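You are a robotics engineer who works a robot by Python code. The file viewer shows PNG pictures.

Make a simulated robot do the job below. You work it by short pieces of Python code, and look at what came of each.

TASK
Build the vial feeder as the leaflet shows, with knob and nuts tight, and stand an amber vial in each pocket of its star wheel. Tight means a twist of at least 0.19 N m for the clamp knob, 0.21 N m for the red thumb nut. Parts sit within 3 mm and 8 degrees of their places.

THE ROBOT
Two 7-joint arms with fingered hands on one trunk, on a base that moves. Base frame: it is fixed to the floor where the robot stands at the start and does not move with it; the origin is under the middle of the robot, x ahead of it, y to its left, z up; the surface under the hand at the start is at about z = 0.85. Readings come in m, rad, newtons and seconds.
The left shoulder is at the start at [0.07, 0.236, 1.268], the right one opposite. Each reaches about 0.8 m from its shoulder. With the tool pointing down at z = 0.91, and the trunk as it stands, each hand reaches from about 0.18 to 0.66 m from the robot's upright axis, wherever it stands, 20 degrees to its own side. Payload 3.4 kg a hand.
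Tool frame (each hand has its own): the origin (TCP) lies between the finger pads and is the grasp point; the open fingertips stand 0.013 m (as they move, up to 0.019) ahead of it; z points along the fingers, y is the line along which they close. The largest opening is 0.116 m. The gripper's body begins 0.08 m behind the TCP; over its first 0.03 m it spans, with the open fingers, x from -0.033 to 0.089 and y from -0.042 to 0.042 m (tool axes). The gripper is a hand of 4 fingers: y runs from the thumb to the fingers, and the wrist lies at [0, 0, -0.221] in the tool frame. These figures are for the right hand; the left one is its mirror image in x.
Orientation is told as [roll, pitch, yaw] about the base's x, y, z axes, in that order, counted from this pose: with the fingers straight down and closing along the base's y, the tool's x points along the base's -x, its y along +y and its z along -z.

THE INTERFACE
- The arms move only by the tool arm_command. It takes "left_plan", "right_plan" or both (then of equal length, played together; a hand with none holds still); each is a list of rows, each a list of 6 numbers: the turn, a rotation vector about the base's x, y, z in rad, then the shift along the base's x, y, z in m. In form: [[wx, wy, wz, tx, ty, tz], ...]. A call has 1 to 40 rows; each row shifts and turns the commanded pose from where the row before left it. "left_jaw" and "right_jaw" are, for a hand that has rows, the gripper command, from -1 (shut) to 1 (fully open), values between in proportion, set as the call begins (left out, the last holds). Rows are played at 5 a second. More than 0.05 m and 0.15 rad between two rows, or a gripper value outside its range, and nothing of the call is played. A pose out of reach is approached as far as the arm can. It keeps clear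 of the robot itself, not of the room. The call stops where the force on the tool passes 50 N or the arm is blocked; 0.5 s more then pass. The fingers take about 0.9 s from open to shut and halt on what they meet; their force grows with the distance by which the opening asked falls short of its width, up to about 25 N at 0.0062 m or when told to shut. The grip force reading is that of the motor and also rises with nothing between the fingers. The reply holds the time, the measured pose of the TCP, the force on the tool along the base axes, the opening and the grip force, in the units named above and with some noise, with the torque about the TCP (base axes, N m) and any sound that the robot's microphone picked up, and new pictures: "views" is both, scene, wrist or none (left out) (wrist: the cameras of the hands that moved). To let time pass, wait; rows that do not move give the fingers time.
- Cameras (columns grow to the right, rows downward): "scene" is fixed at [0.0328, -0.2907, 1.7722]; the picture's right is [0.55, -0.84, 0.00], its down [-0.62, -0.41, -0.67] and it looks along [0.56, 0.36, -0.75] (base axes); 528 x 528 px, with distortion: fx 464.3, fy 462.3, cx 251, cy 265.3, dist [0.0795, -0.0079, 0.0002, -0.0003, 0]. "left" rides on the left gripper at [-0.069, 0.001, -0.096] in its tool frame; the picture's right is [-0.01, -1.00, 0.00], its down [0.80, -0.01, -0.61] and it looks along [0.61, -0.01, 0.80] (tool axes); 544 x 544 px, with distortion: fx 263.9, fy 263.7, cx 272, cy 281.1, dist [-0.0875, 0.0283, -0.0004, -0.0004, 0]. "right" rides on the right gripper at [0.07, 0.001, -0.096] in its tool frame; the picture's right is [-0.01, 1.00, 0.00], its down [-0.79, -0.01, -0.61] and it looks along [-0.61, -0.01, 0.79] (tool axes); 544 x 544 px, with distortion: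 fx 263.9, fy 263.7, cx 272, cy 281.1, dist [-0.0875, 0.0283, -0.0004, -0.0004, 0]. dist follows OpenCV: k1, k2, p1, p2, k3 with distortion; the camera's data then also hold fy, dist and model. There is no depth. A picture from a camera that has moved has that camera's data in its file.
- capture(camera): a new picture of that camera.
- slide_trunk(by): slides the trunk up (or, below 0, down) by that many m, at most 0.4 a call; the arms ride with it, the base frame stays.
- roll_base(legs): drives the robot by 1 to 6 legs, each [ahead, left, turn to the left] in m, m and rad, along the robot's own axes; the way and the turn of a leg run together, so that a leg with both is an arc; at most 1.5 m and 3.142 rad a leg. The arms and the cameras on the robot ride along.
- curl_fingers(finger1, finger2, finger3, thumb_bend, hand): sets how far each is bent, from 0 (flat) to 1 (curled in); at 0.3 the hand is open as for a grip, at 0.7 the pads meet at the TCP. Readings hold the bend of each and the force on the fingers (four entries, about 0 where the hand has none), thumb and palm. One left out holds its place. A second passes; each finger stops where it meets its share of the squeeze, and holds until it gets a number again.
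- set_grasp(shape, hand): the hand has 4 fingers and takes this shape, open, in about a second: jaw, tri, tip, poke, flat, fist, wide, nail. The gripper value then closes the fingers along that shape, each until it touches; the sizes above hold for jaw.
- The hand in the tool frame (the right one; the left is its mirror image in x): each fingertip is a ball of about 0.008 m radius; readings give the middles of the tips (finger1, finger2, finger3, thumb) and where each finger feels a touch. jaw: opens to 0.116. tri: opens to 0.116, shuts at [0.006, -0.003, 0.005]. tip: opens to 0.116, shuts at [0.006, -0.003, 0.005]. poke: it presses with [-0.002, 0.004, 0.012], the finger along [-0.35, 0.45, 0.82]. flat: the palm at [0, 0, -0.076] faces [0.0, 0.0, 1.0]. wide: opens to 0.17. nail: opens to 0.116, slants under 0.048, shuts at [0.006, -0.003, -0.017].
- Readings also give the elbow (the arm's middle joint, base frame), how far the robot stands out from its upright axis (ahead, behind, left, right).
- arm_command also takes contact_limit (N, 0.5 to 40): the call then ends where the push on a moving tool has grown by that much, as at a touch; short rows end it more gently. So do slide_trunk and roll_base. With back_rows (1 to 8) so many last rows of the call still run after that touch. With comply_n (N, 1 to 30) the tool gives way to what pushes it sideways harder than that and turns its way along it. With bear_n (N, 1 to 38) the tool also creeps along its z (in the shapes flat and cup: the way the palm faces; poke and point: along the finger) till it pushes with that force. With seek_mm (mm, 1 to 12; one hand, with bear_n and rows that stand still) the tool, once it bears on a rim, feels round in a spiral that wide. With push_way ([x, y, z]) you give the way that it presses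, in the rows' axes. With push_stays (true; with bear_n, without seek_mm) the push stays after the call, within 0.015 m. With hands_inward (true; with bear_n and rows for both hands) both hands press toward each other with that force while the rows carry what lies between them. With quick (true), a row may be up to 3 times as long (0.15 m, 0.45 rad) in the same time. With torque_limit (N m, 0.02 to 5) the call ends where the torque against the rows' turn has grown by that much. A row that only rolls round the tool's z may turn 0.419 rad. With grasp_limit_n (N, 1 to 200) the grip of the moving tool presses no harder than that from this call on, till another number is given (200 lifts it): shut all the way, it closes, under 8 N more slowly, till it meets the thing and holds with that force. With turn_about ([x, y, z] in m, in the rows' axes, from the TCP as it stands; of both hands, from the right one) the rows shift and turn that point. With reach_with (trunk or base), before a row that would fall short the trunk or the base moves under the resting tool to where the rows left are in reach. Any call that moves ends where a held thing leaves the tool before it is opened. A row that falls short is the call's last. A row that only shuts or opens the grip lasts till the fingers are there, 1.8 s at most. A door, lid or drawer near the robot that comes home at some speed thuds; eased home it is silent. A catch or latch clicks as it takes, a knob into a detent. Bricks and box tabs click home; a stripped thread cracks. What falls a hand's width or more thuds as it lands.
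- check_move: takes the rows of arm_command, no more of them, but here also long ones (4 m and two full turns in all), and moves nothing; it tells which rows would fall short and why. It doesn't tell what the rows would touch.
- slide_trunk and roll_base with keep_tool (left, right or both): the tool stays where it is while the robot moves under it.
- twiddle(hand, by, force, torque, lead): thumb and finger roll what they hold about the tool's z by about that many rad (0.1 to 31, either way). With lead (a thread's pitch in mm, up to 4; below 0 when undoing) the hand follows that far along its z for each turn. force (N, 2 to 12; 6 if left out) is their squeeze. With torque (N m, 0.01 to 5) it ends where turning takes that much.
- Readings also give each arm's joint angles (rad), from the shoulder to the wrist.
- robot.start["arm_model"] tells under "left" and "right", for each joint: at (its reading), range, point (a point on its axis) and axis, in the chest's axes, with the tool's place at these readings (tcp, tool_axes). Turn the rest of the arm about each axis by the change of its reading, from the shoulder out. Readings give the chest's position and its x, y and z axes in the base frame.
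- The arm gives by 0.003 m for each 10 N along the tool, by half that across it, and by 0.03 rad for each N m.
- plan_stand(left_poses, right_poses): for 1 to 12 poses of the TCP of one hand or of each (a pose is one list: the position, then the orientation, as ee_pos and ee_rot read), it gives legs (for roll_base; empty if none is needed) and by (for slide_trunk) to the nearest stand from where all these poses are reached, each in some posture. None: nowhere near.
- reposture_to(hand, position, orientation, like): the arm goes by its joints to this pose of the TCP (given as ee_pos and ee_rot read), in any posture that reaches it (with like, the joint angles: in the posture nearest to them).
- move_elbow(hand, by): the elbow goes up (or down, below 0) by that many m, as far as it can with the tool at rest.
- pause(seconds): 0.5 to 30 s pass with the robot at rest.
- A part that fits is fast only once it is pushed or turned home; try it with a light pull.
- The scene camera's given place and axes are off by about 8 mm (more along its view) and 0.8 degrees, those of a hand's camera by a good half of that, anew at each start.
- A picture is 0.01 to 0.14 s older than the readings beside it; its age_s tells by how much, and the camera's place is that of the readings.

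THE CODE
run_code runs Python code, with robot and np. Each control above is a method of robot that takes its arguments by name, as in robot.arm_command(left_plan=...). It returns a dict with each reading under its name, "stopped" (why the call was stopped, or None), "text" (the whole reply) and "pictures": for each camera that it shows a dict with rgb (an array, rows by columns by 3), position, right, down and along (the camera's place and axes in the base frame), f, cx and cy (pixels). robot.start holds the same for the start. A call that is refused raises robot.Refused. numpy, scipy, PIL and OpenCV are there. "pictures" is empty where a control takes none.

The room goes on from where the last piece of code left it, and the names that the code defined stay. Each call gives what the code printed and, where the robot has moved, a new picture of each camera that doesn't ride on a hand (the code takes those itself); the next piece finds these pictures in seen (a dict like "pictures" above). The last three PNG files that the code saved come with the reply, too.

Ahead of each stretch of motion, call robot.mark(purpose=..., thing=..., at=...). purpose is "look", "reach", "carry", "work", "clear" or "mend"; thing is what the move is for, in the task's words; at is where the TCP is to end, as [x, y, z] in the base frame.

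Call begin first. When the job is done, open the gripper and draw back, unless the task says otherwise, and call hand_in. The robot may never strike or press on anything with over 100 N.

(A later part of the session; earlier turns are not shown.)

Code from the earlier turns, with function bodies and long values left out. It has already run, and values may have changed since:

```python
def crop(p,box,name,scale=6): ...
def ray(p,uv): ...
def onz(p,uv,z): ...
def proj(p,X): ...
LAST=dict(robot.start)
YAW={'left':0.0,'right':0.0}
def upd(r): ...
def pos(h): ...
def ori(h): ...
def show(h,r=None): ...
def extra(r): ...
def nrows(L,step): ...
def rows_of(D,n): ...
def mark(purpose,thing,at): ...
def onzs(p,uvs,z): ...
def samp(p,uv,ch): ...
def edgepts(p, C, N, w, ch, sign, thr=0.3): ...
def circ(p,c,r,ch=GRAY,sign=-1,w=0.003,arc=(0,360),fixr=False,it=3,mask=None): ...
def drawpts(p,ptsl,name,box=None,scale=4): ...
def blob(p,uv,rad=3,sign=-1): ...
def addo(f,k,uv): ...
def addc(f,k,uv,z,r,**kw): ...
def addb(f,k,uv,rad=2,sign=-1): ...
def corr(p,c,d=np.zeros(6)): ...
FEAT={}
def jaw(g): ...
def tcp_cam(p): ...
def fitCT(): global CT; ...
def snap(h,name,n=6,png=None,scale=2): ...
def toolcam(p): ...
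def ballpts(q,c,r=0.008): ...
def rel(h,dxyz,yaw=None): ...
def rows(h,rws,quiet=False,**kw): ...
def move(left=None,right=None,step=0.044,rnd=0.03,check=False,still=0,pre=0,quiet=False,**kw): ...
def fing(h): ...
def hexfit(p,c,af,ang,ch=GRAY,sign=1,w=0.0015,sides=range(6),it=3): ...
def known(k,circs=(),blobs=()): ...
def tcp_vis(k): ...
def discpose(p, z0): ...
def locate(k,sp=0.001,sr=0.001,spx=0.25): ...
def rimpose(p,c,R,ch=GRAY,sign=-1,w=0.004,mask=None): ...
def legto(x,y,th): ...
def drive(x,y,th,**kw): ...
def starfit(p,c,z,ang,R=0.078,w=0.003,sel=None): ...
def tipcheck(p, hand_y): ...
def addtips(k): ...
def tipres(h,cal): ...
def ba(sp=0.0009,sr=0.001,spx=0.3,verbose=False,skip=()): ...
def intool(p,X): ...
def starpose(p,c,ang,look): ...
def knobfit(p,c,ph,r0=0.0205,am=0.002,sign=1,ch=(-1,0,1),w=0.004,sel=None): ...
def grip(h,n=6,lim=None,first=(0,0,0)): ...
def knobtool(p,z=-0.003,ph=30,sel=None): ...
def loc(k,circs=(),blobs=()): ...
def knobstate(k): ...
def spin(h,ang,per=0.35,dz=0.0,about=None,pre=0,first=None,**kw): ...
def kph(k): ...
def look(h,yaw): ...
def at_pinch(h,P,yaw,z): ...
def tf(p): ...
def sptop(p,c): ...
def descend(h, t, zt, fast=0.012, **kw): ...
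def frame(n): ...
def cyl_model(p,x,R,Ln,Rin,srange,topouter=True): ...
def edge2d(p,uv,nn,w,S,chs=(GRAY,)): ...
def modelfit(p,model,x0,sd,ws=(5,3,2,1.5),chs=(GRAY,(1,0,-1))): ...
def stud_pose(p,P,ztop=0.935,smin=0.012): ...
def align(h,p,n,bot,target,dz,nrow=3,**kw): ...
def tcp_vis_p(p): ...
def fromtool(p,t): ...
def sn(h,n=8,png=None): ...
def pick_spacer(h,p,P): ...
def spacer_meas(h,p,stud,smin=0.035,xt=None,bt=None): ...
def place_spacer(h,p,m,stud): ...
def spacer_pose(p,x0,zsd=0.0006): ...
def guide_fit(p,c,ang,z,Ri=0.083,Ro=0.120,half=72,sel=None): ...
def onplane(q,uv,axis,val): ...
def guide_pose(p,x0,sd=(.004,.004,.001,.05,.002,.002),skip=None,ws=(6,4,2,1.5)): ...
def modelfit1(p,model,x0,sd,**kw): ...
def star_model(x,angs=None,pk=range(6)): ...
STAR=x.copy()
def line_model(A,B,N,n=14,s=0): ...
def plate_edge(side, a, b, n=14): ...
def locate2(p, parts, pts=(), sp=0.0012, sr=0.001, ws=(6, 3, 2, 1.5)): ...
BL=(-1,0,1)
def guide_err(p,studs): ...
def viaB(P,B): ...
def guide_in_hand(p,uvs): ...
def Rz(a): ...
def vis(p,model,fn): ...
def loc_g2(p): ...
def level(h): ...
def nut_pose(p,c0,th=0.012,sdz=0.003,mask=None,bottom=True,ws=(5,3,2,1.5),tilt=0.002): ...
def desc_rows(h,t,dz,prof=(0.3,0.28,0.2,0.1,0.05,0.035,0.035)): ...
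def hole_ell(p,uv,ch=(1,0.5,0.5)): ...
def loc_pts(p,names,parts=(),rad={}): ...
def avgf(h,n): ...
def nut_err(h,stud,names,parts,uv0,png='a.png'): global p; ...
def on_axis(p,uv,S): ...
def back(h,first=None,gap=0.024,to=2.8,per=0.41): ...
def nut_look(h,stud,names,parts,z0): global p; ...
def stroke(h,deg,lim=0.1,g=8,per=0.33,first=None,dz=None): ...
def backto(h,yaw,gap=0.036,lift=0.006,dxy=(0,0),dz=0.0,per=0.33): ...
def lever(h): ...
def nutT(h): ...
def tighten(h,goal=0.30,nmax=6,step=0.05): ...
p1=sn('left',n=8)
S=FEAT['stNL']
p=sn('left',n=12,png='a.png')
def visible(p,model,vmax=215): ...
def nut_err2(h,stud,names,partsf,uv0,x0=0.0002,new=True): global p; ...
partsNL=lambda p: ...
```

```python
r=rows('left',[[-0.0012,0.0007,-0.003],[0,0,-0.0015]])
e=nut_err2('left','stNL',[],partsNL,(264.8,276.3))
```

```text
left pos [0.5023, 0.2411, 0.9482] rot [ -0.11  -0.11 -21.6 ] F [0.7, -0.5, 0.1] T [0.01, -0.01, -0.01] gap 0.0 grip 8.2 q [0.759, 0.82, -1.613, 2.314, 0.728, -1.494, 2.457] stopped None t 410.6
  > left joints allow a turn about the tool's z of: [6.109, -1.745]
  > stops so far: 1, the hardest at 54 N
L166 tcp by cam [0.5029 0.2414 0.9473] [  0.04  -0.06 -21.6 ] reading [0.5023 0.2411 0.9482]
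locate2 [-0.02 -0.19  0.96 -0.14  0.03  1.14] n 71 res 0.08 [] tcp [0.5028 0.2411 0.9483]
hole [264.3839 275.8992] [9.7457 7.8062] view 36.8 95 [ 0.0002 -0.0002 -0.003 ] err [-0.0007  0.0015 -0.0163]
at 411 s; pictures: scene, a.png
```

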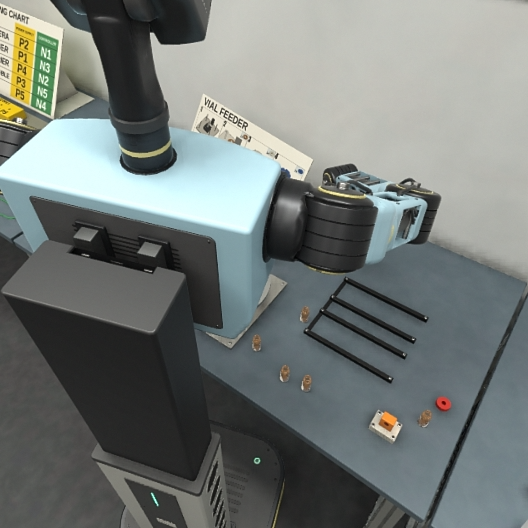

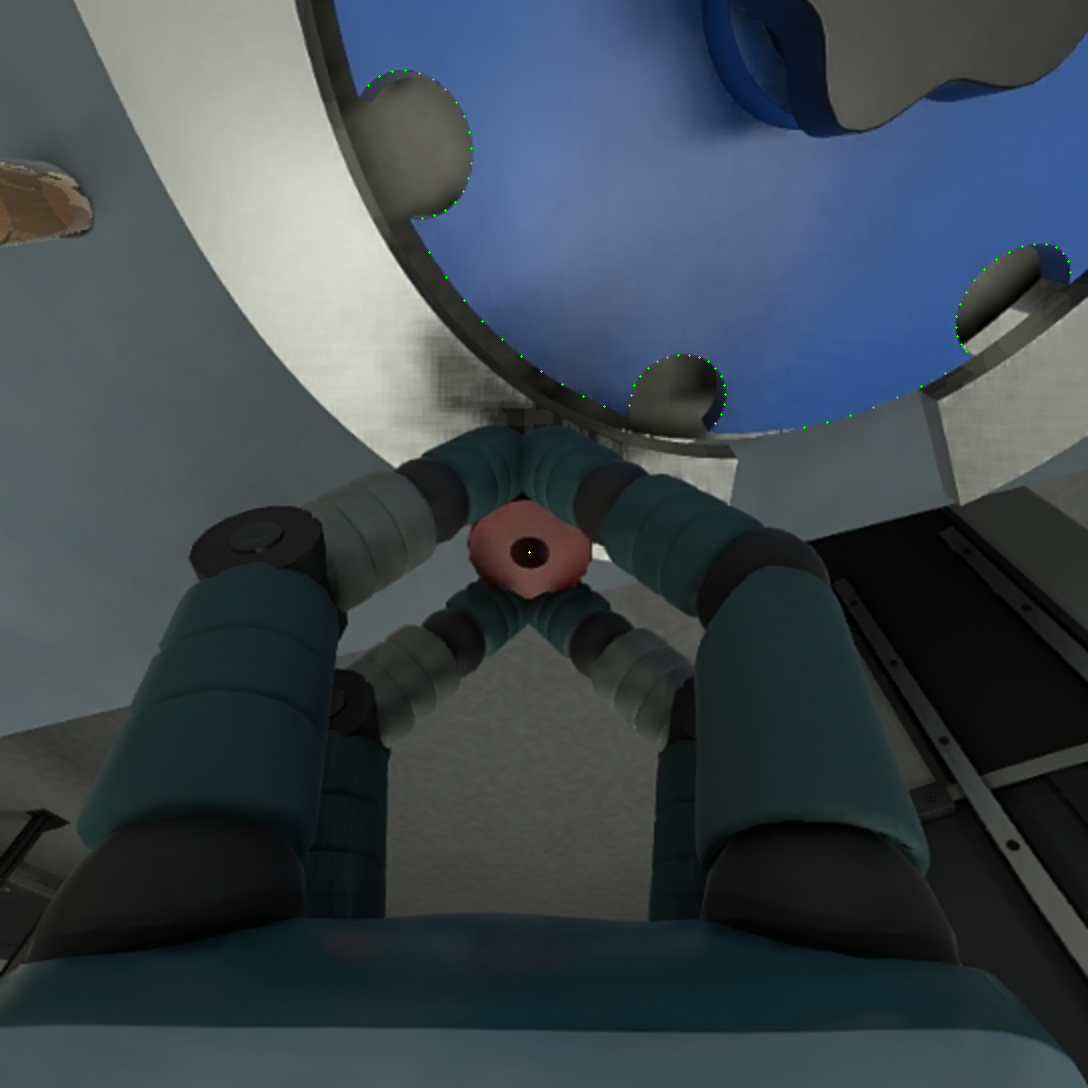

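```python
r=rows('left',[[-0.0007,0.0016,-0.001],[0,0,-0.0015],[0,0,-0.002],[0,0,-0.0015]],contact_limit=2)
e=nut_err2('left','stNL',[],partsNL,(264.8,276.3));fing('left')
```

```text
left pos [0.5011, 0.2437, 0.9453] rot [ -0.11  -0.11 -21.72] F [1.8, -0.8, -0.1] T [-0.02, -0.01, -0.01] gap 0.0 grip 8.1 q [0.752, 0.829, -1.614, 2.313, 0.721, -1.485, 2.452] stopped stopped in row 4 (left hand): the force on the tool changed by as much as was asked; the commanded pose now lies on the row's line, as far along as the tool got t 411.9
  > left joints allow a turn about the tool's z of: [6.109, -1.745]
  > stops so far: 1, the hardest at 54 N
  > stopped in row 4 (left hand): the force on the tool changed by as much as was asked; the commanded pose now lies on the row's line, as far along as the tool got
L167 tcp by cam [0.5023 0.2427 0.9457] [  0.01  -0.04 -21.64] reading [0.5011 0.2437 0.9453]
locate2 [ 0.12  0.36 -1.05 -0.11 -0.05  1.94] n 68 res 0.08 [] tcp [0.5023 0.2429 0.9447]
hole [265.8774 273.8115] [9.6826 7.8331] view 36.0 92 [ 0.0002 -0.0008 -0.0015] err [ 0.      0.0003 -0.0112]
left tips [[-0.0193, 0.0069, 0.004], [0.019, 0.0065, 0.0033], [0.0194, -0.0055, 0.0039], [-0.0188, -0.0049, 0.0032]] f [0.0, 0.0, 0.0, 0.0, 0.0, 0.1]
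at 412 s; pictures: scene, a.png
```

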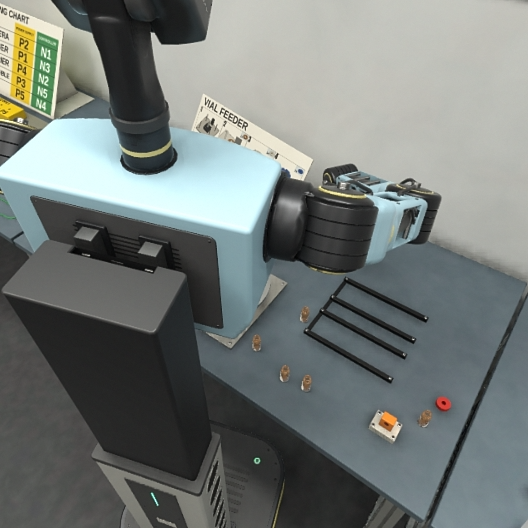

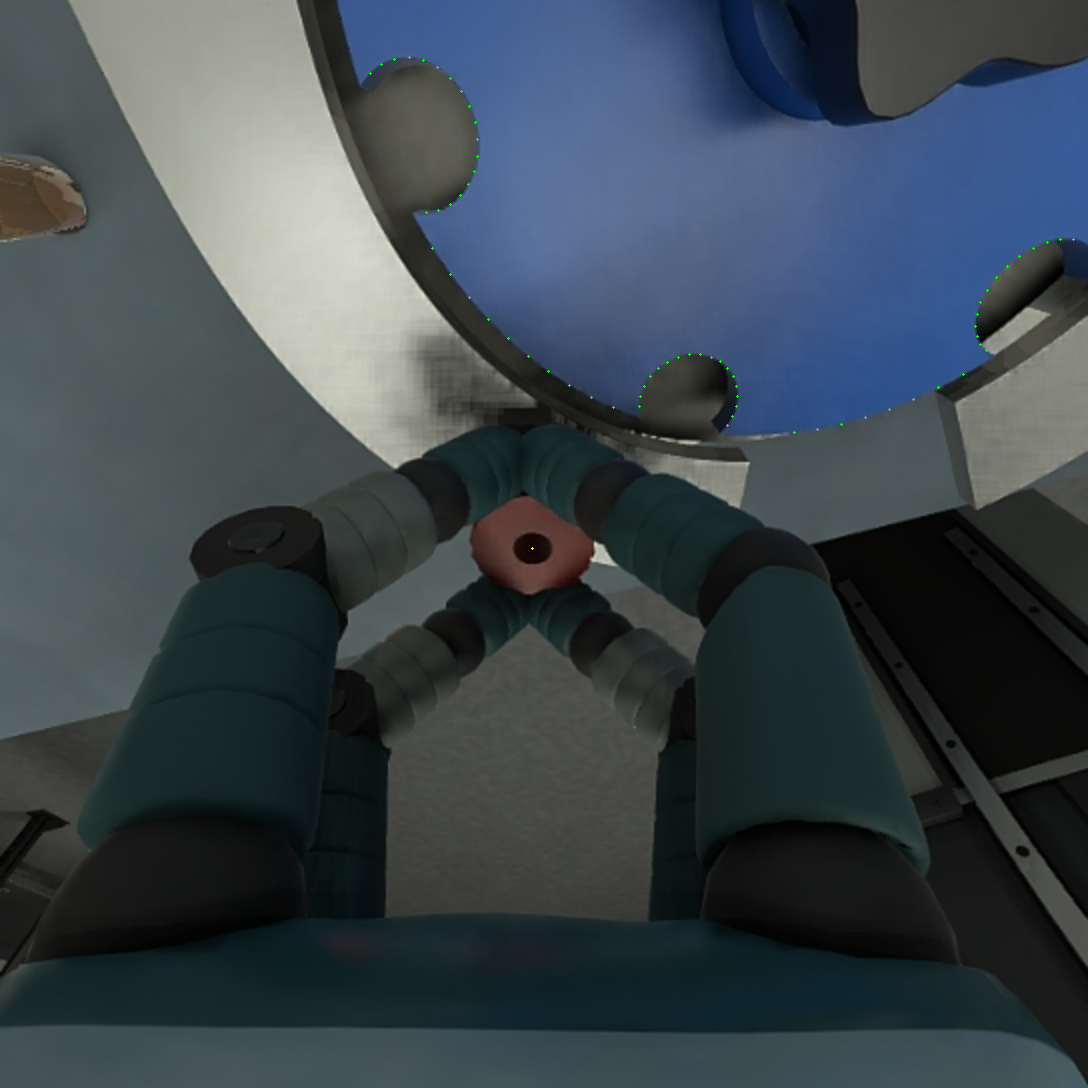

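```python
mark('work','red thumb nut',[S[0],S[1],0.941])
t0,R_=tcp_vis_p(p);ab=np.r_[(S-t0)[:2],0];print(ab)
r=spin('left',-np.radians(310),per=0.33,about=ab,pre=2,bear_n=2.5,torque_limit=0.12);fing('left')
p=sn('left',n=12,png='a.png');crop(p,(228,232,308,312),'b.png',10)
```

```text
[-0.0005 -0.0004  0.    ]
left pos [0.5002, 0.2437, 0.9421] rot [ 0.17  0.17 28.25] F [2.0, -1.2, 1.5] T [0.01, -0.02, 0.03] gap 0.0 grip 7.3 q [1.66, 0.414, -2.477, 2.304, 0.963, -0.902, -2.428] stopped None t 416.4
  > left joints allow a turn about the tool's z of: [0.524, -6.283]
  > stops so far: 1, the hardest at 54 N
  turned -310.0
left tips [[-0.0193, 0.0069, 0.004], [0.0188, 0.0047, 0.0038], [0.0194, -0.0055, 0.0039], [-0.0203, -0.005, 0.0049]] f [0.0, 0.0, 0.0, 0.1, 0.0, 0.1]
L168 tcp by cam [0.5029 0.2438 0.9423] [ 0.19  0.07 28.32] reading [0.5002 0.2437 0.9421]
at 416 s; pictures: scene, a.png, b.png
```

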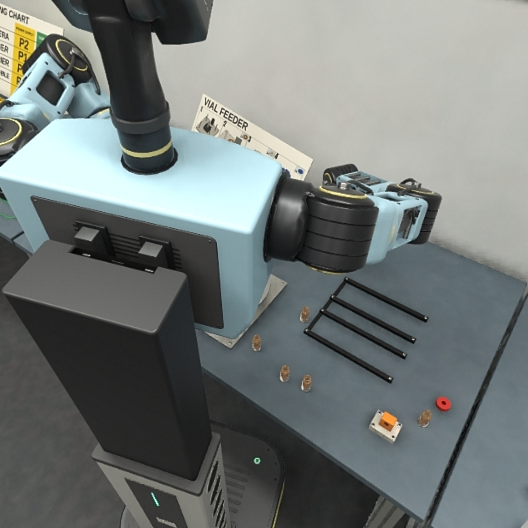

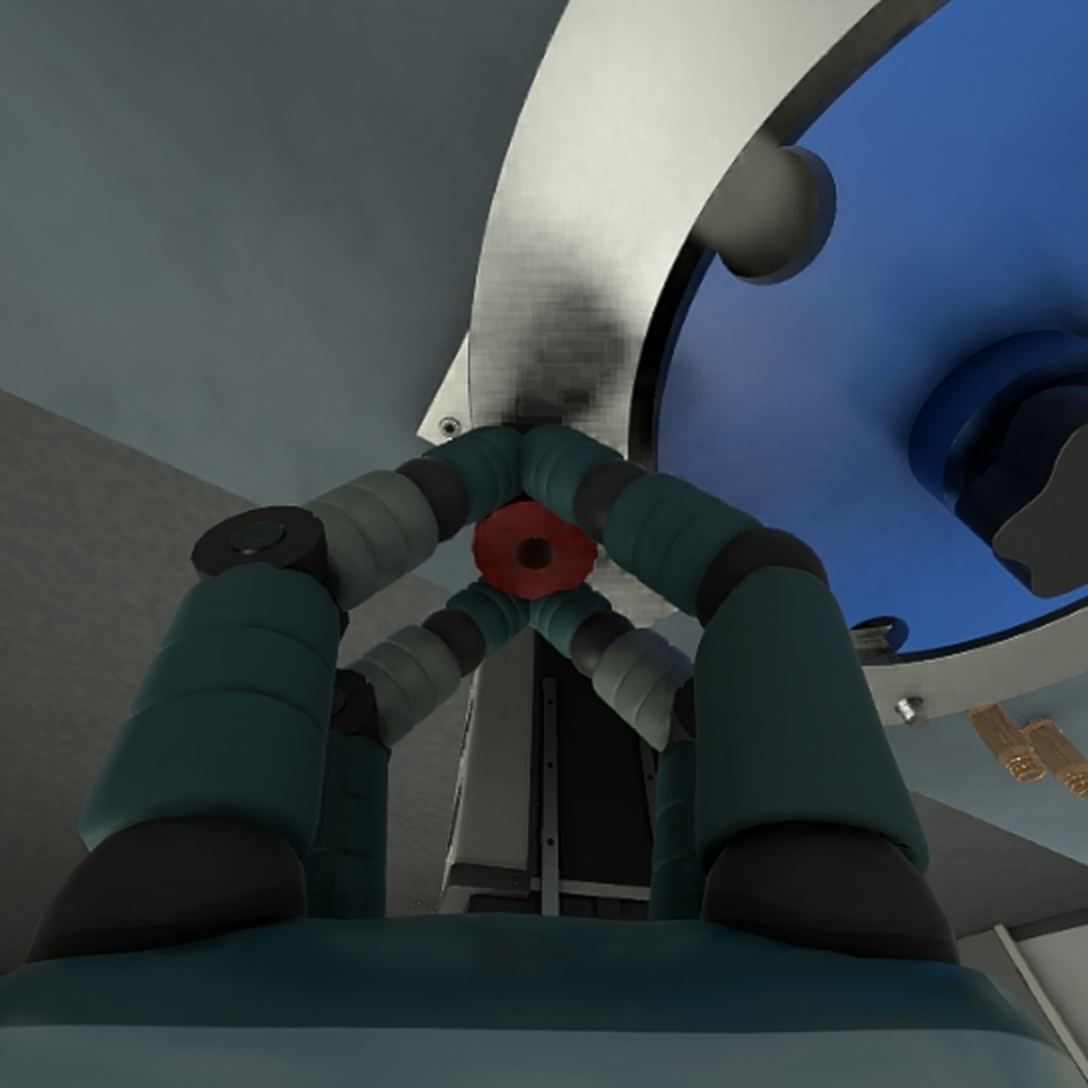

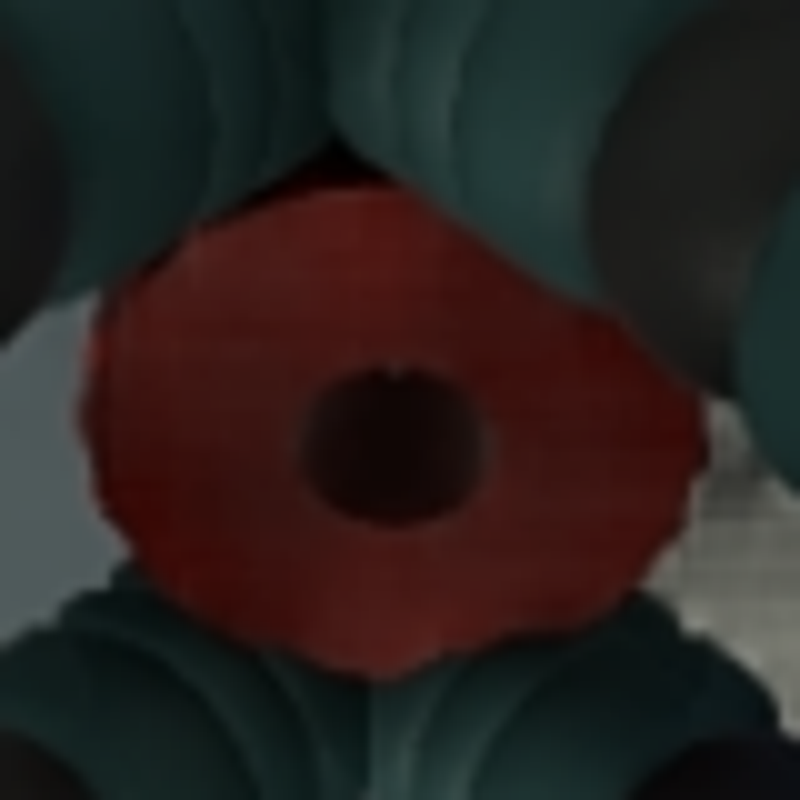

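```python
Y0=-12
backto('left',Y0,dz=0.002,dxy=(0,-0.0005))
def nut_look2(h,stud,names,partsf,z0):
    global p
    p=sn(h,n=12,png='a.png');E,U=loc_pts(p,names,partsf(p))
    a=nut_pose(p,np.r_[FEAT[stud][:2],z0],th=0.0092,sdz=0.002,tilt=0.05);t=intool(p,a['x'][:3])
    print(a['x'],'e %.2f'%a['e'],'tool',t,'on axis',on_axis(p,proj(p,a['x'][:3])[0],FEAT[stud]));drawpts(p,[a['M']],'b.png',box=(215,215,325,325),scale=6);return t
t=nut_look2('left','stNL',[],partsNL,0.9453)
```

```text
left pos [0.5005, 0.2434, 0.943] rot [  0.     0.06 -12.2 ] F [0.8, -0.1, 0.0] T [0.0, 0.0, 0.01] gap 0.0378 grip 0.1 q [0.393, 0.794, -1.272, 2.307, 0.592, -1.621, 2.436] stopped None t 422.0
  > left joints allow a turn about the tool's z of: [6.283, -1.571]
  > stops so far: 1, the hardest at 54 N
L169 tcp by cam [0.501  0.2432 0.9445] [ -0.05   0.05 -12.25] reading [0.5005 0.2434 0.943 ]
locate2 [-0.03 -0.35 -1.14  0.25  0.02  1.75] n 61 res 0.08 [] tcp [0.501  0.2428 0.9433]
[ 0.5017  0.2423  0.9449  0.009  -0.0083  0.0207] e 0.13 tool [-0.0008 -0.0003 -0.0016] on axis [0.5018 0.2423 0.945 ]
at 422 s; pictures: scene, a.png, b.png
```

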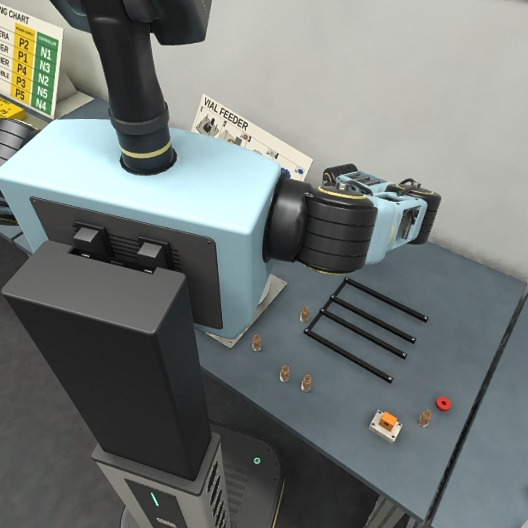

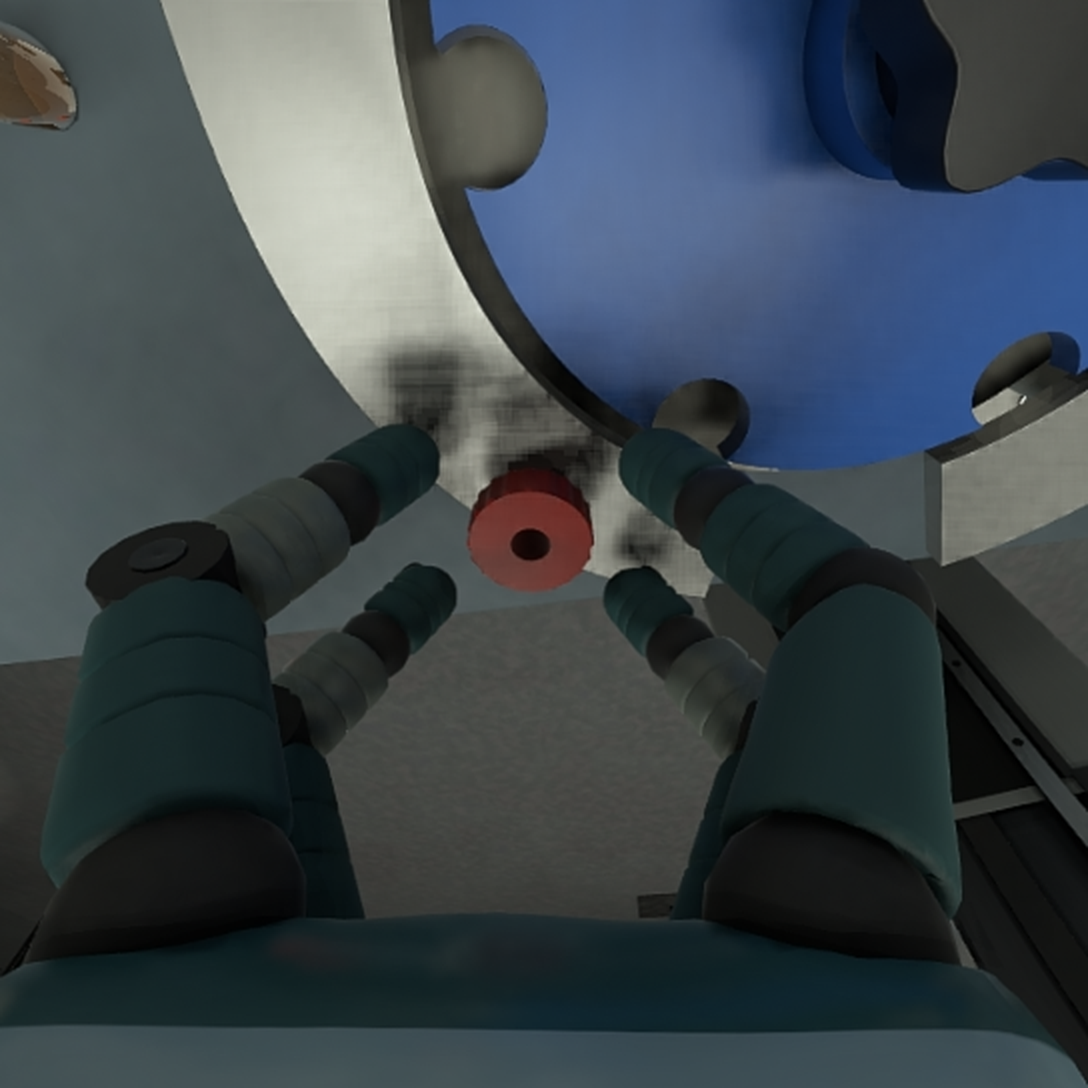

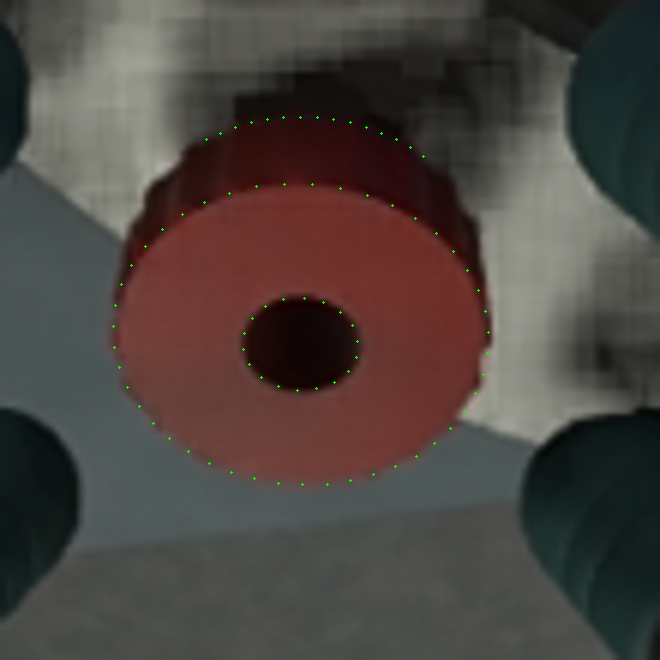

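```python
def stroke(h,deg,lim=0.1,g=8,per=0.33,first=None,dz=None,j=None):
    r=spin(h,-np.radians(deg),per=per,pre=2,first=None if first is None else [0,0,0]+list(first),dz=-0.00125*deg/360 if dz is None else dz,jaw=jaw(0.001) if j is None else j,grasp_limit_n=g,torque_limit=lim);fing(h)
    if r['stopped']: raise RuntimeError('stroke stopped')
    return r
stroke('left',330,first=[0.0006,-0.0003,0.0004])
backto('left',Y0,dz=0.0005)
t=nut_look2('left','stNL',[],partsNL,0.944)
```

```text
left pos [0.5009, 0.2439, 0.942] rot [-0.06 -0.06 17.76] F [2.4, -2.6, 0.2] T [-0.03, 0.03, 0.02] gap 0.0021 grip 8.3 q [1.517, 0.555, -2.346, 2.307, 0.925, -1.047, -2.728] stopped None t 428.1
  > left joints allow a turn about the tool's z of: [0.524, -6.283]
  > stops so far: 1, the hardest at 54 N
  turned -330.0
left tips [[-0.0185, 0.0046, 0.0025], [0.0185, 0.0049, 0.0022], [0.019, -0.0042, 0.0033], [-0.0186, -0.0045, 0.0018]] f [7.2, 0.1, 11.6, 0.0, 6.4, 0.1]
left pos [0.501, 0.2447, 0.9434] rot [  0.06   0.   -12.09] F [-0.6, 0.0, -0.4] T [0.0, -0.01, 0.0] gap 0.0357 grip 0.1 q [0.405, 0.798, -1.283, 2.307, 0.597, -1.618, 2.443] stopped None t 433.7
  > left joints allow a turn about the tool's z of: [6.283, -1.571]
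  > stops so far: 1, the hardest at 54 N
L170 tcp by cam [0.5016 0.2439 0.9438] [  0.07  -0.   -12.11] reading [0.501  0.2447 0.9434]
locate2 [-0.09 -0.58  0.24 -0.12  0.14  1.07] n 61 res 0.09 [] tcp [0.5015 0.2433 0.944 ]
[ 0.5017  0.2423  0.9438  0.0089 -0.005   0.0329] e 0.16 tool [-0.0004 -0.0009  0.0002] on axis [0.5018 0.2423 0.9439]
at 434 s; pictures: scene, a.png, b.png
```

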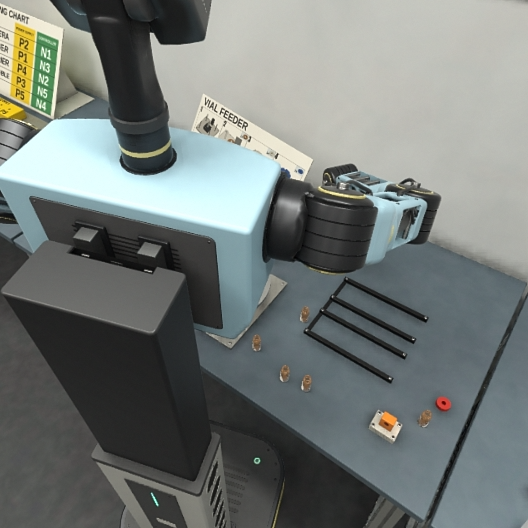

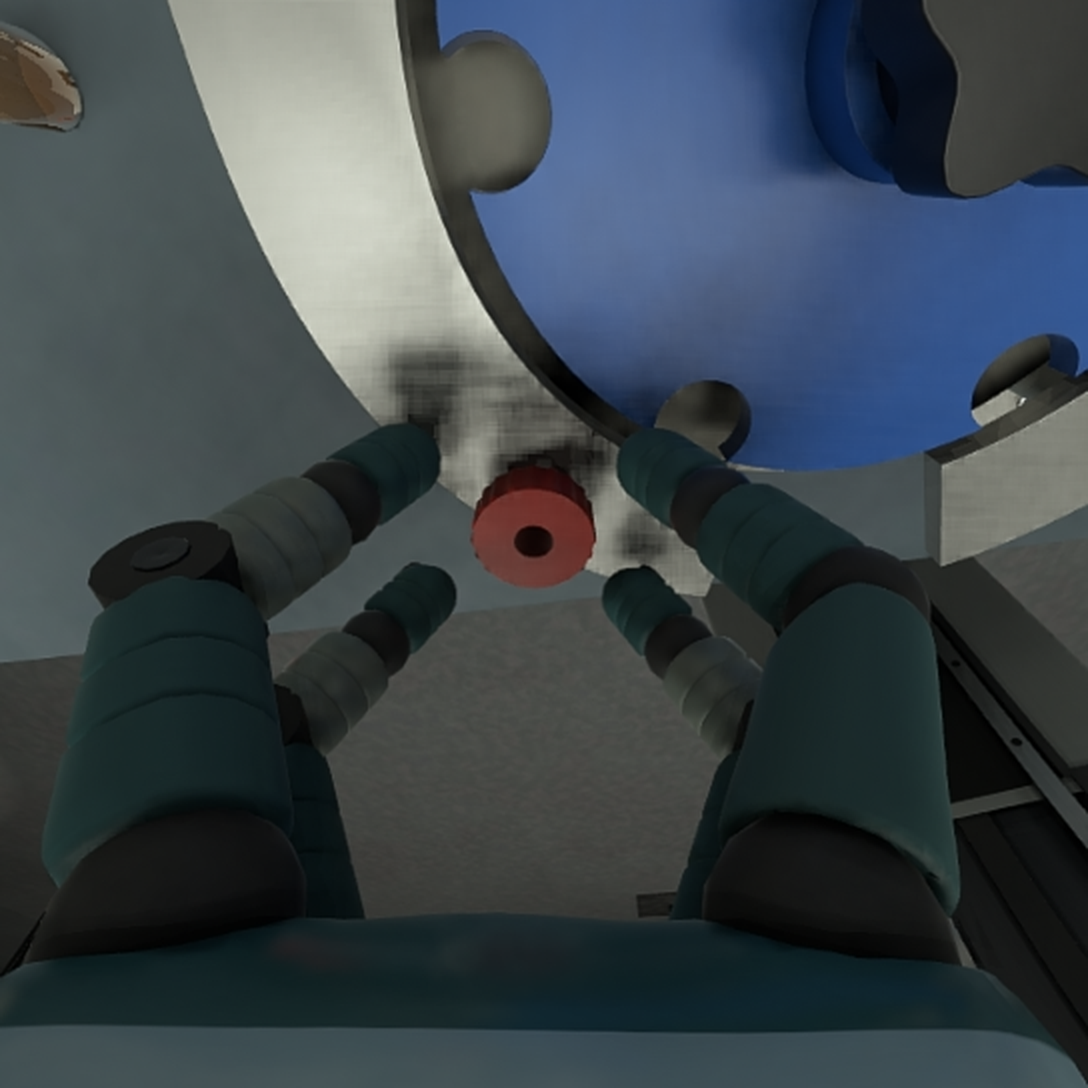

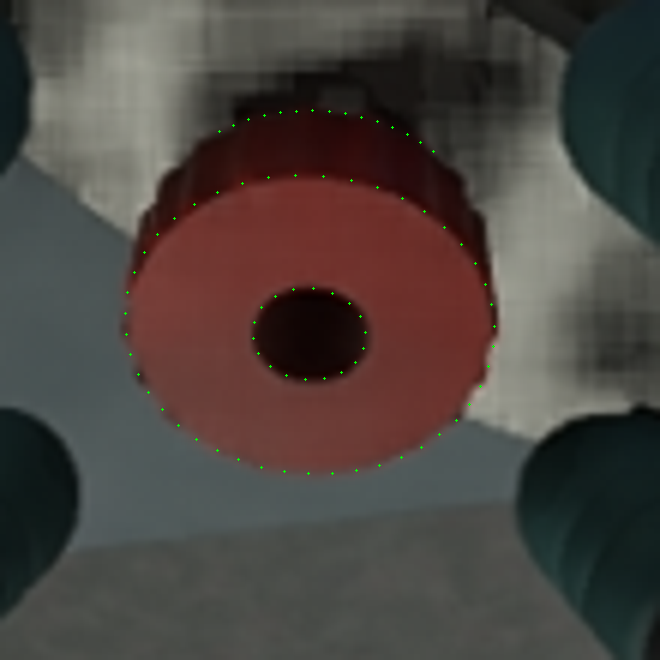

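```python
def back_pinch(h,yaw,gap=0.042,lift=0.006,dxy=(0,0),dz=0.0,per=0.33):
    ang=np.radians(yaw-YAW[h]);n=int(np.ceil(abs(ang-0.3)/per));L=look(h,yaw)*0.019
    rws=[[0]*6,[0,0,0,0,0,lift],[0,0,0.12,dxy[0],dxy[1],0]]+[[0,0,(ang-0.3)/n,0,0,0]]*n+[[0,0,0.13,L[0]*.3,L[1]*.3,0],[0,0,0.05,L[0]*.5,L[1]*.5,-lift*0.4],[0,0,0,L[0]*.2,L[1]*.2,-lift*0.4+dz],[0,0,0,0,0,-lift*0.2]]
    r=rows(h,rws,quiet=True,jaw=jaw(gap))
    y=np.degrees(LAST[h+'_ee_rot'][2]);YAW[h]=y+360*round((yaw-y)/360);show(h);extra(r)
    if r['stopped']: raise RuntimeError('stopped in back swing')
stroke('left',330,first=[0.0003,-0.0008,-0.0003])
backto('left',Y0,dz=0.0005)
t=nut_look2('left','stNL',[],partsNL,0.9427)
d=ori('left')@t
stroke('left',330,first=[0.6*d[0],0.6*d[1],0])
back_pinch('left',Y0,dz=0.0008)
p=sn('left',n=12,png='a.png');E,U=loc_pts(p,[],partsNL(p))
a=nut_pose(p,np.r_[S[:2],0.9415],th=0.0088,sdz=0.002,tilt=0.02);t=intool(p,a['x'][:3]);print(a['x'],a['e'],t);drawpts(p,[a['M']],'b.png',box=(205,170,325,290),scale=6)
```

```text
left pos [0.5015, 0.2423, 0.9413] rot [ 0.06  0.   18.16] F [0.2, -0.5, 0.8] T [-0.02, 0.02, 0.01] gap 0.0 grip 8.0 q [1.489, 0.572, -2.318, 2.304, 0.925, -1.07, -2.742] stopped None t 439.9
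  > left joints allow a turn about the tool's z of: [0.524, -6.283]
  > stops so far: 1, the hardest at 54 N
  turned -329.7
left tips [[-0.0192, 0.006, 0.0037], [0.0188, 0.0062, 0.0023], [0.0189, -0.0056, 0.0036], [-0.0188, -0.007, 0.0047]] f [0.0, 0.0, 0.1, 0.1, 9.1, 0.0]
left pos [0.501, 0.2426, 0.9412] rot [  0.     0.   -11.86] F [0.4, 0.5, 0.8] T [-0.04, -0.01, 0.01] gap 0.0358 grip 0.2 q [0.372, 0.787, -1.257, 2.299, 0.581, -1.623, 2.428] stopped None t 445.6
  > left joints allow a turn about the tool's z of: [6.283, -1.571]
  > stops so far: 1, the hardest at 54 N
L171 tcp by cam [0.5014 0.2426 0.9407] [  0.03   0.1  -11.82] reading [0.501  0.2426 0.9412]
locate2 [ 0.27  0.08  0.57 -0.16  0.06 -1.57] n 57 res 0.10 [] tcp [0.5017 0.2427 0.9413]
[ 0.5016  0.2422  0.9428  0.009  -0.0272 -0.0329] e 0.11 tool [-0.0001 -0.0006 -0.0015] on axis [0.5018 0.2421 0.943 ]
left pos [0.502, 0.2413, 0.9398] rot [ 0.11  0.11 17.7 ] F [-2.7, 0.0, -0.2] T [0.04, 0.0, 0.04] gap 0.0015 grip 7.9 q [1.491, 0.555, -2.334, 2.286, 0.922, -1.052, -2.742] stopped None t 451.5
  > left joints allow a turn about the tool's z of: [0.524, -6.283]
  > stops so far: 1, the hardest at 54 N
  turned -330.4
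left tips [[-0.019, 0.0055, 0.0044], [0.0198, 0.007, 0.0022], [0.0193, -0.0061, 0.0041], [-0.0188, -0.0053, 0.0029]] f [0.1, 0.1, 8.3, 0.0, 0.0, 0.0]
left pos [0.4815, 0.2473, 0.9413] rot [ -0.11  -0.11 -11.29] F [0.2, -0.7, -0.1] T [0.0, -0.02, 0.01] gap 0.0419 grip 0.1 q [0.354, 0.843, -1.288, 2.351, 0.553, -1.599, 2.464] stopped None t 457.3
  > left joints allow a turn about the tool's z of: [6.283, -1.571]
  > stops so far: 1, the hardest at 54 N
L172 tcp by cam [0.4839 0.2474 0.9425] [ -0.08  -0.07 -11.36] reading [0.4815 0.2473 0.9413]
locate2 [-0.46 -1.   -1.13  0.17 -0.11 -0.73] n 53 res 0.07 [] tcp [0.4835 0.2464 0.9414]
[ 0.5016  0.2425  0.941   0.0088 -0.0007 -0.0029] 0.16973928846547692 [-0.0186 -0.0003  0.0004]
at 457 s; pictures: scene, a.png, b.png
```

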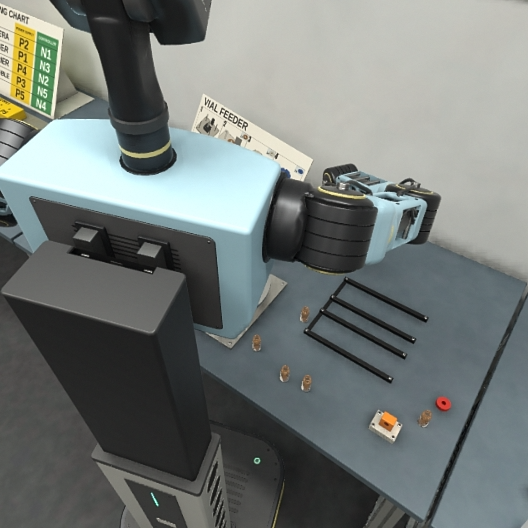

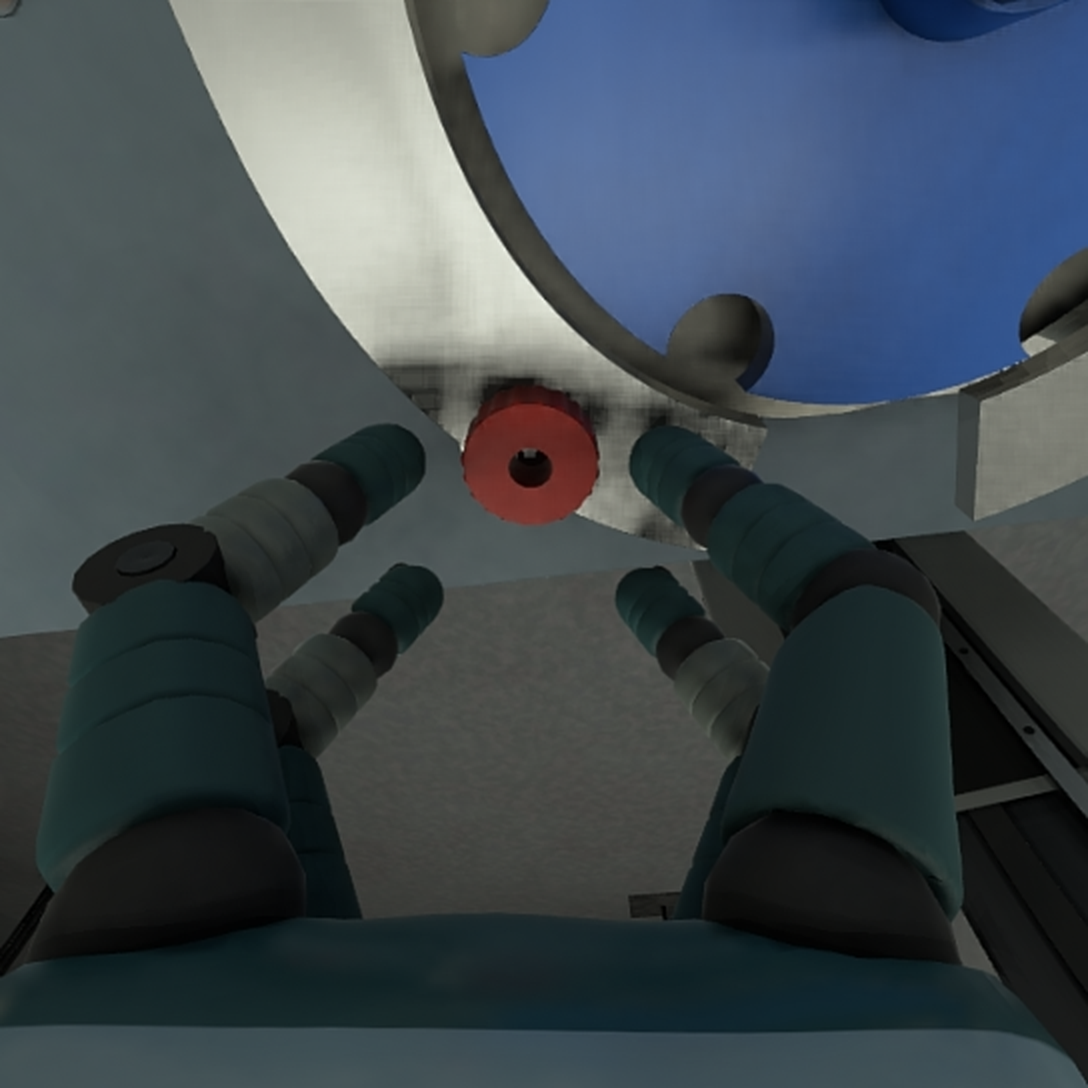

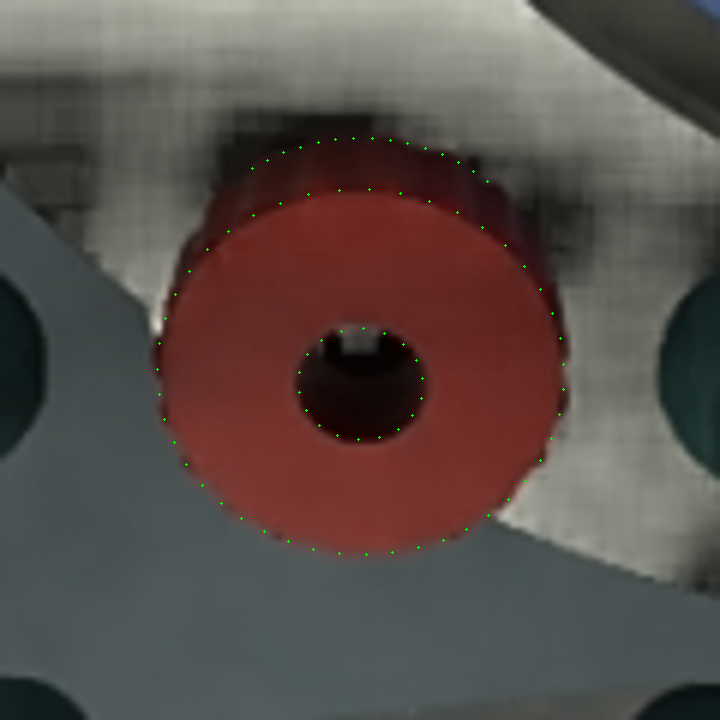

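```python
def pinch_stroke(h,deg,first,g=14,lim=0.15,per=0.22,dz=-0.0004):
    r=spin(h,-np.radians(deg),per=per,pre=6,first=[0,0,0]+list(first),dz=dz,about=lever(h),jaw=-1,grasp_limit_n=g,torque_limit=lim,contact_limit=16);fing(h);print('Tnut %.3f'%nutT(h));return r
r=pinch_stroke('left',320,[-0.0002,0,0.0009])
p1=sn('left',n=8);crop(p1,(205,170,325,290),'a.png',6)
```

```text
Traceback (most recent call last):
  File "code150", line 3, in <module>
    r=pinch_stroke('left',320,[-0.0002,0,0.0009])
  File "code150", line 2, in pinch_stroke
    r=spin(h,-np.radians(deg),per=per,pre=6,first=[0,0,0]+list(first),dz=dz,about=lever(h),jaw=-1,grasp_limit_n=g,torque_limit=lim,contact_limit=16);fing(h);print('Tnut %.3f'%nutT(h));return r
  File "code50", line 14, in spin
    r=rows(h,rws,quiet=True,**kw)
  File "code15", line 6, in rows
    r=upd(robot.arm_command(**{h+'_plan':rws},**kw))
          ~~~~~~~~~~~~~~~~~^^^^^^^^^^^^^^^^^^^^^^^^
Refused: row 8 steps farther than a row can; nothing moved
at 457 s; pictures: scene
```

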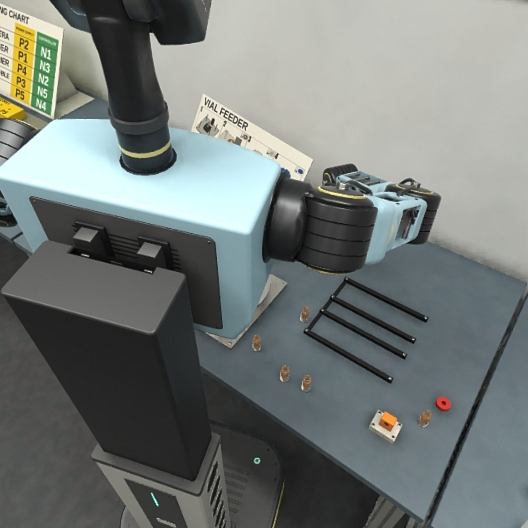

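```python
r=pinch_stroke('left',279,[-0.0002,0,0.0009],per=0.148)
p1=sn('left',n=8);crop(p1,(205,170,325,290),'a.png',6)
```

```text
left pos [0.5045, 0.2232, 0.9397] rot [  0.29   0.17 100.38] F [0.8, 0.6, 0.6] T [0.0, 0.0, 0.1] gap 0.0191 grip 14.1 q [1.19, 0.653, -2.035, 2.265, 0.867, -1.278, -1.44] stopped stopped in row 37 (left hand): the torque grew by the amount asked; the commanded pose is now the measured one t 466.6
  > left joints allow a turn about the tool's z of: [1.92, -5.934]
  > stops so far: 1, the hardest at 54 N
  > stopped in row 37 (left hand): the torque grew by the amount asked; the commanded pose is now the measured one
  turned -248.3
left tips [[-0.0182, 0.0192, 0.0041], [0.0195, 0.0103, 0.0023], [0.0191, -0.0009, 0.0022], [-0.0183, -0.0195, 0.0038]] f [12.8, 0.0, 0.0, 0.1, 14.0, 0.0]
Tnut 0.117
L173 tcp by cam [0.5051 0.2247 0.9409] [  0.3    0.28 100.58] reading [0.5045 0.2232 0.9397]
at 467 s; pictures: scene, a.png
```

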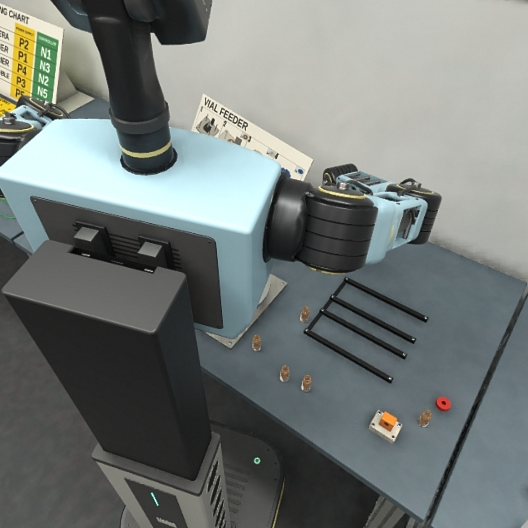

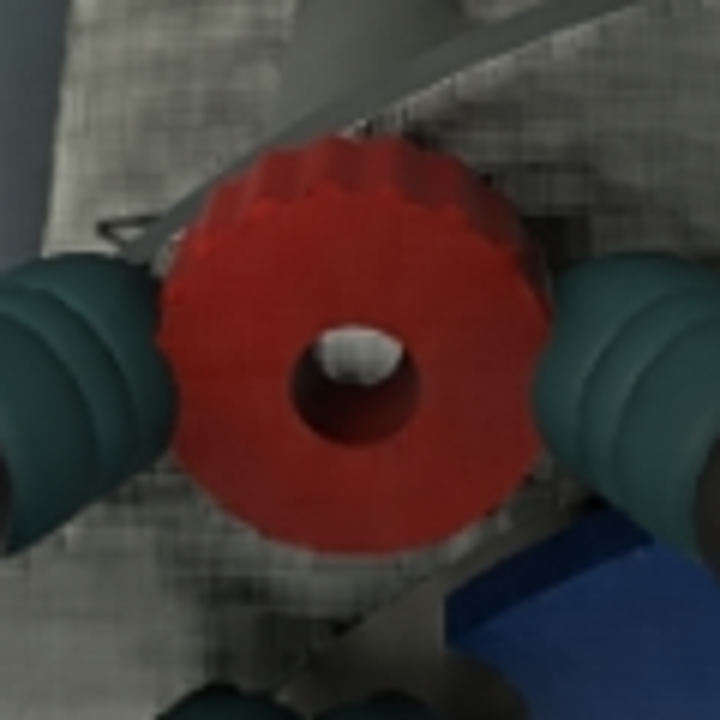

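```python
r=rows('left',[[0,0,0]],jaw=-1,grasp_limit_n=24,quiet=True);print(nutT('left'),LAST['left_grip_force'])
tighten('left',goal=0.31,nmax=5,step=0.09)
p2=sn('left',n=8);crop(p2,(205,170,325,290),'b.png',6);fing('left')
```

```text
0.18263629172616697 23.8
Tnut 0.222 T [-0.04, 0.0, 0.2] F [1.2, -0.2, -0.1] yaw 95.51 grip 23.7 [22.6, 0.0, 0.0, 0.1, 23.0, 0.0] None
Tnut 0.251 T [-0.05, 0.0, 0.22] F [1.6, 0.7, 0.0] yaw 90.47 grip 23.7 [22.8, 0.0, 0.0, 0.0, 24.3, 0.0] None
Tnut 0.301 T [-0.02, -0.01, 0.26] F [2.2, 0.2, -0.5] yaw 85.66 grip 24.4 [22.8, 0.0, 0.0, 0.0, 25.3, 0.0] None
Tnut 0.321 T [-0.05, 0.03, 0.33] F [-0.6, -0.8, 0.0] yaw 80.27 grip 23.9 [24.6, 0.0, 0.1, 0.1, 24.7, 0.0] None
L174 tcp by cam [0.499 0.225 0.941] [ 0.22  0.55 80.3 ] reading [0.4976 0.2232 0.9407]
left tips [[-0.0192, 0.0182, 0.0044], [0.0183, 0.0086, 0.0022], [0.0186, 0.0002, 0.0013], [-0.0189, -0.0191, 0.0039]] f [24.6, 0.0, 0.1, 0.1, 24.7, 0.0]
at 471 s; pictures: scene, b.png
```

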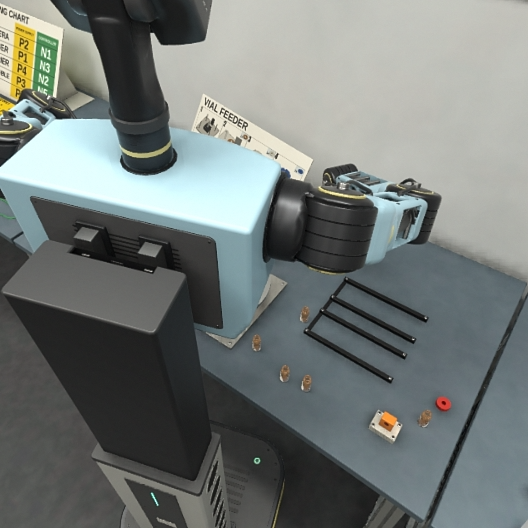

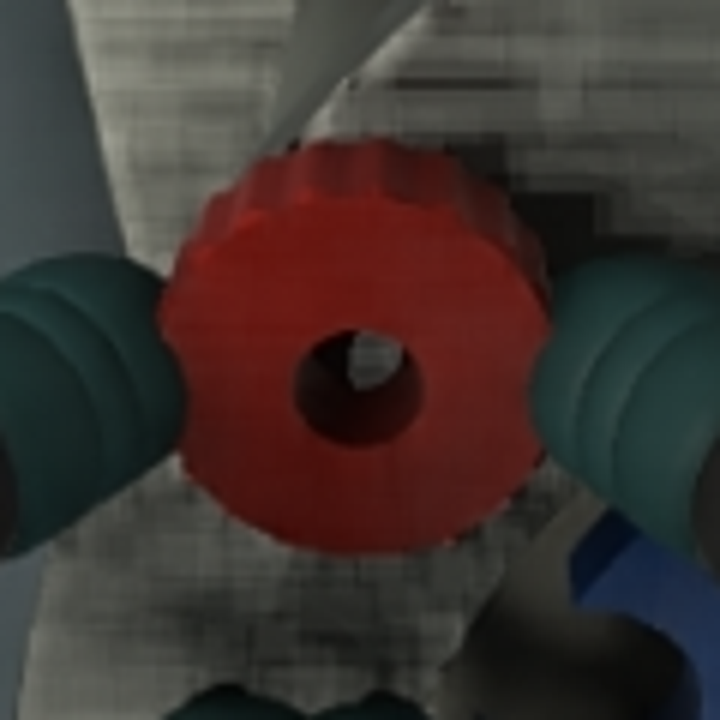

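```python
YAW['left']=np.degrees(LAST['left_ee_rot'][2])-360
mark('clear','red thumb nut',list(pos('left')+[0,0,0.03]))
r=upd(robot.arm_command(left_plan=[[0.]*6,[0,0,0,0,0,0.002],[0,0,0,0,0,0.014],[0,0,0,0,0,0.016]],right_plan=[[0.]*6]*4,left_jaw=jaw(0.040),right_jaw=jaw(0.034)));show('left');show('right')
pr=sn('right',png='a.png')
a=nut_pose(pr,onz(pr,(273.5,256.5),0.8645),th=0.0092,sdz=0.002);t=intool(pr,a['x'][:3]);print(a['x'],a['e'],t);drawpts(pr,[a['M']],'b.png',box=(190,180,350,340),scale=5)
pl=sn('left',n=12);a=nut_pose(pl,np.r_[S[:2],0.9404],th=0.0088,sdz=0.002,tilt=0.02);print(a['x'])
```

```text
left pos [0.4977, 0.2226, 0.9736] rot [ 0.17  0.29 79.7 ] F [-0.8, -0.2, 0.3] T [-0.01, -0.01, -0.01] gap 0.0396 grip 0.1 q [1.311, 0.656, -2.065, 2.37, 0.941, -1.293, -1.74] stopped None t 474.0
right pos [0.8603, 0.02, 0.8761] rot [ -0.34  -0.34 140.32] F [-0.3, 0.9, 0.1] T [0.02, 0.01, 0.0] gap 0.0323 grip 0.1 q [1.025, 0.483, -1.539, 1.058, -1.897, 1.136, 0.035] stopped None t 474.0
R175 tcp by cam [0.8601 0.0201 0.8759] [ -0.5   -0.34 140.36] reading [0.8603 0.02   0.8761]
[ 0.8607  0.0185  0.8652  0.0086 -0.     -0.0001] 0.09779185333671307 [0.0016 0.001  0.0107]
L176 tcp by cam [0.4986 0.2247 0.9727] [ 0.11  0.34 79.78] reading [0.4977 0.2226 0.9736]
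[ 0.5023  0.2442  0.9409  0.0081 -0.011  -0.0026]
at 474 s; pictures: scene, a.png, b.png
```

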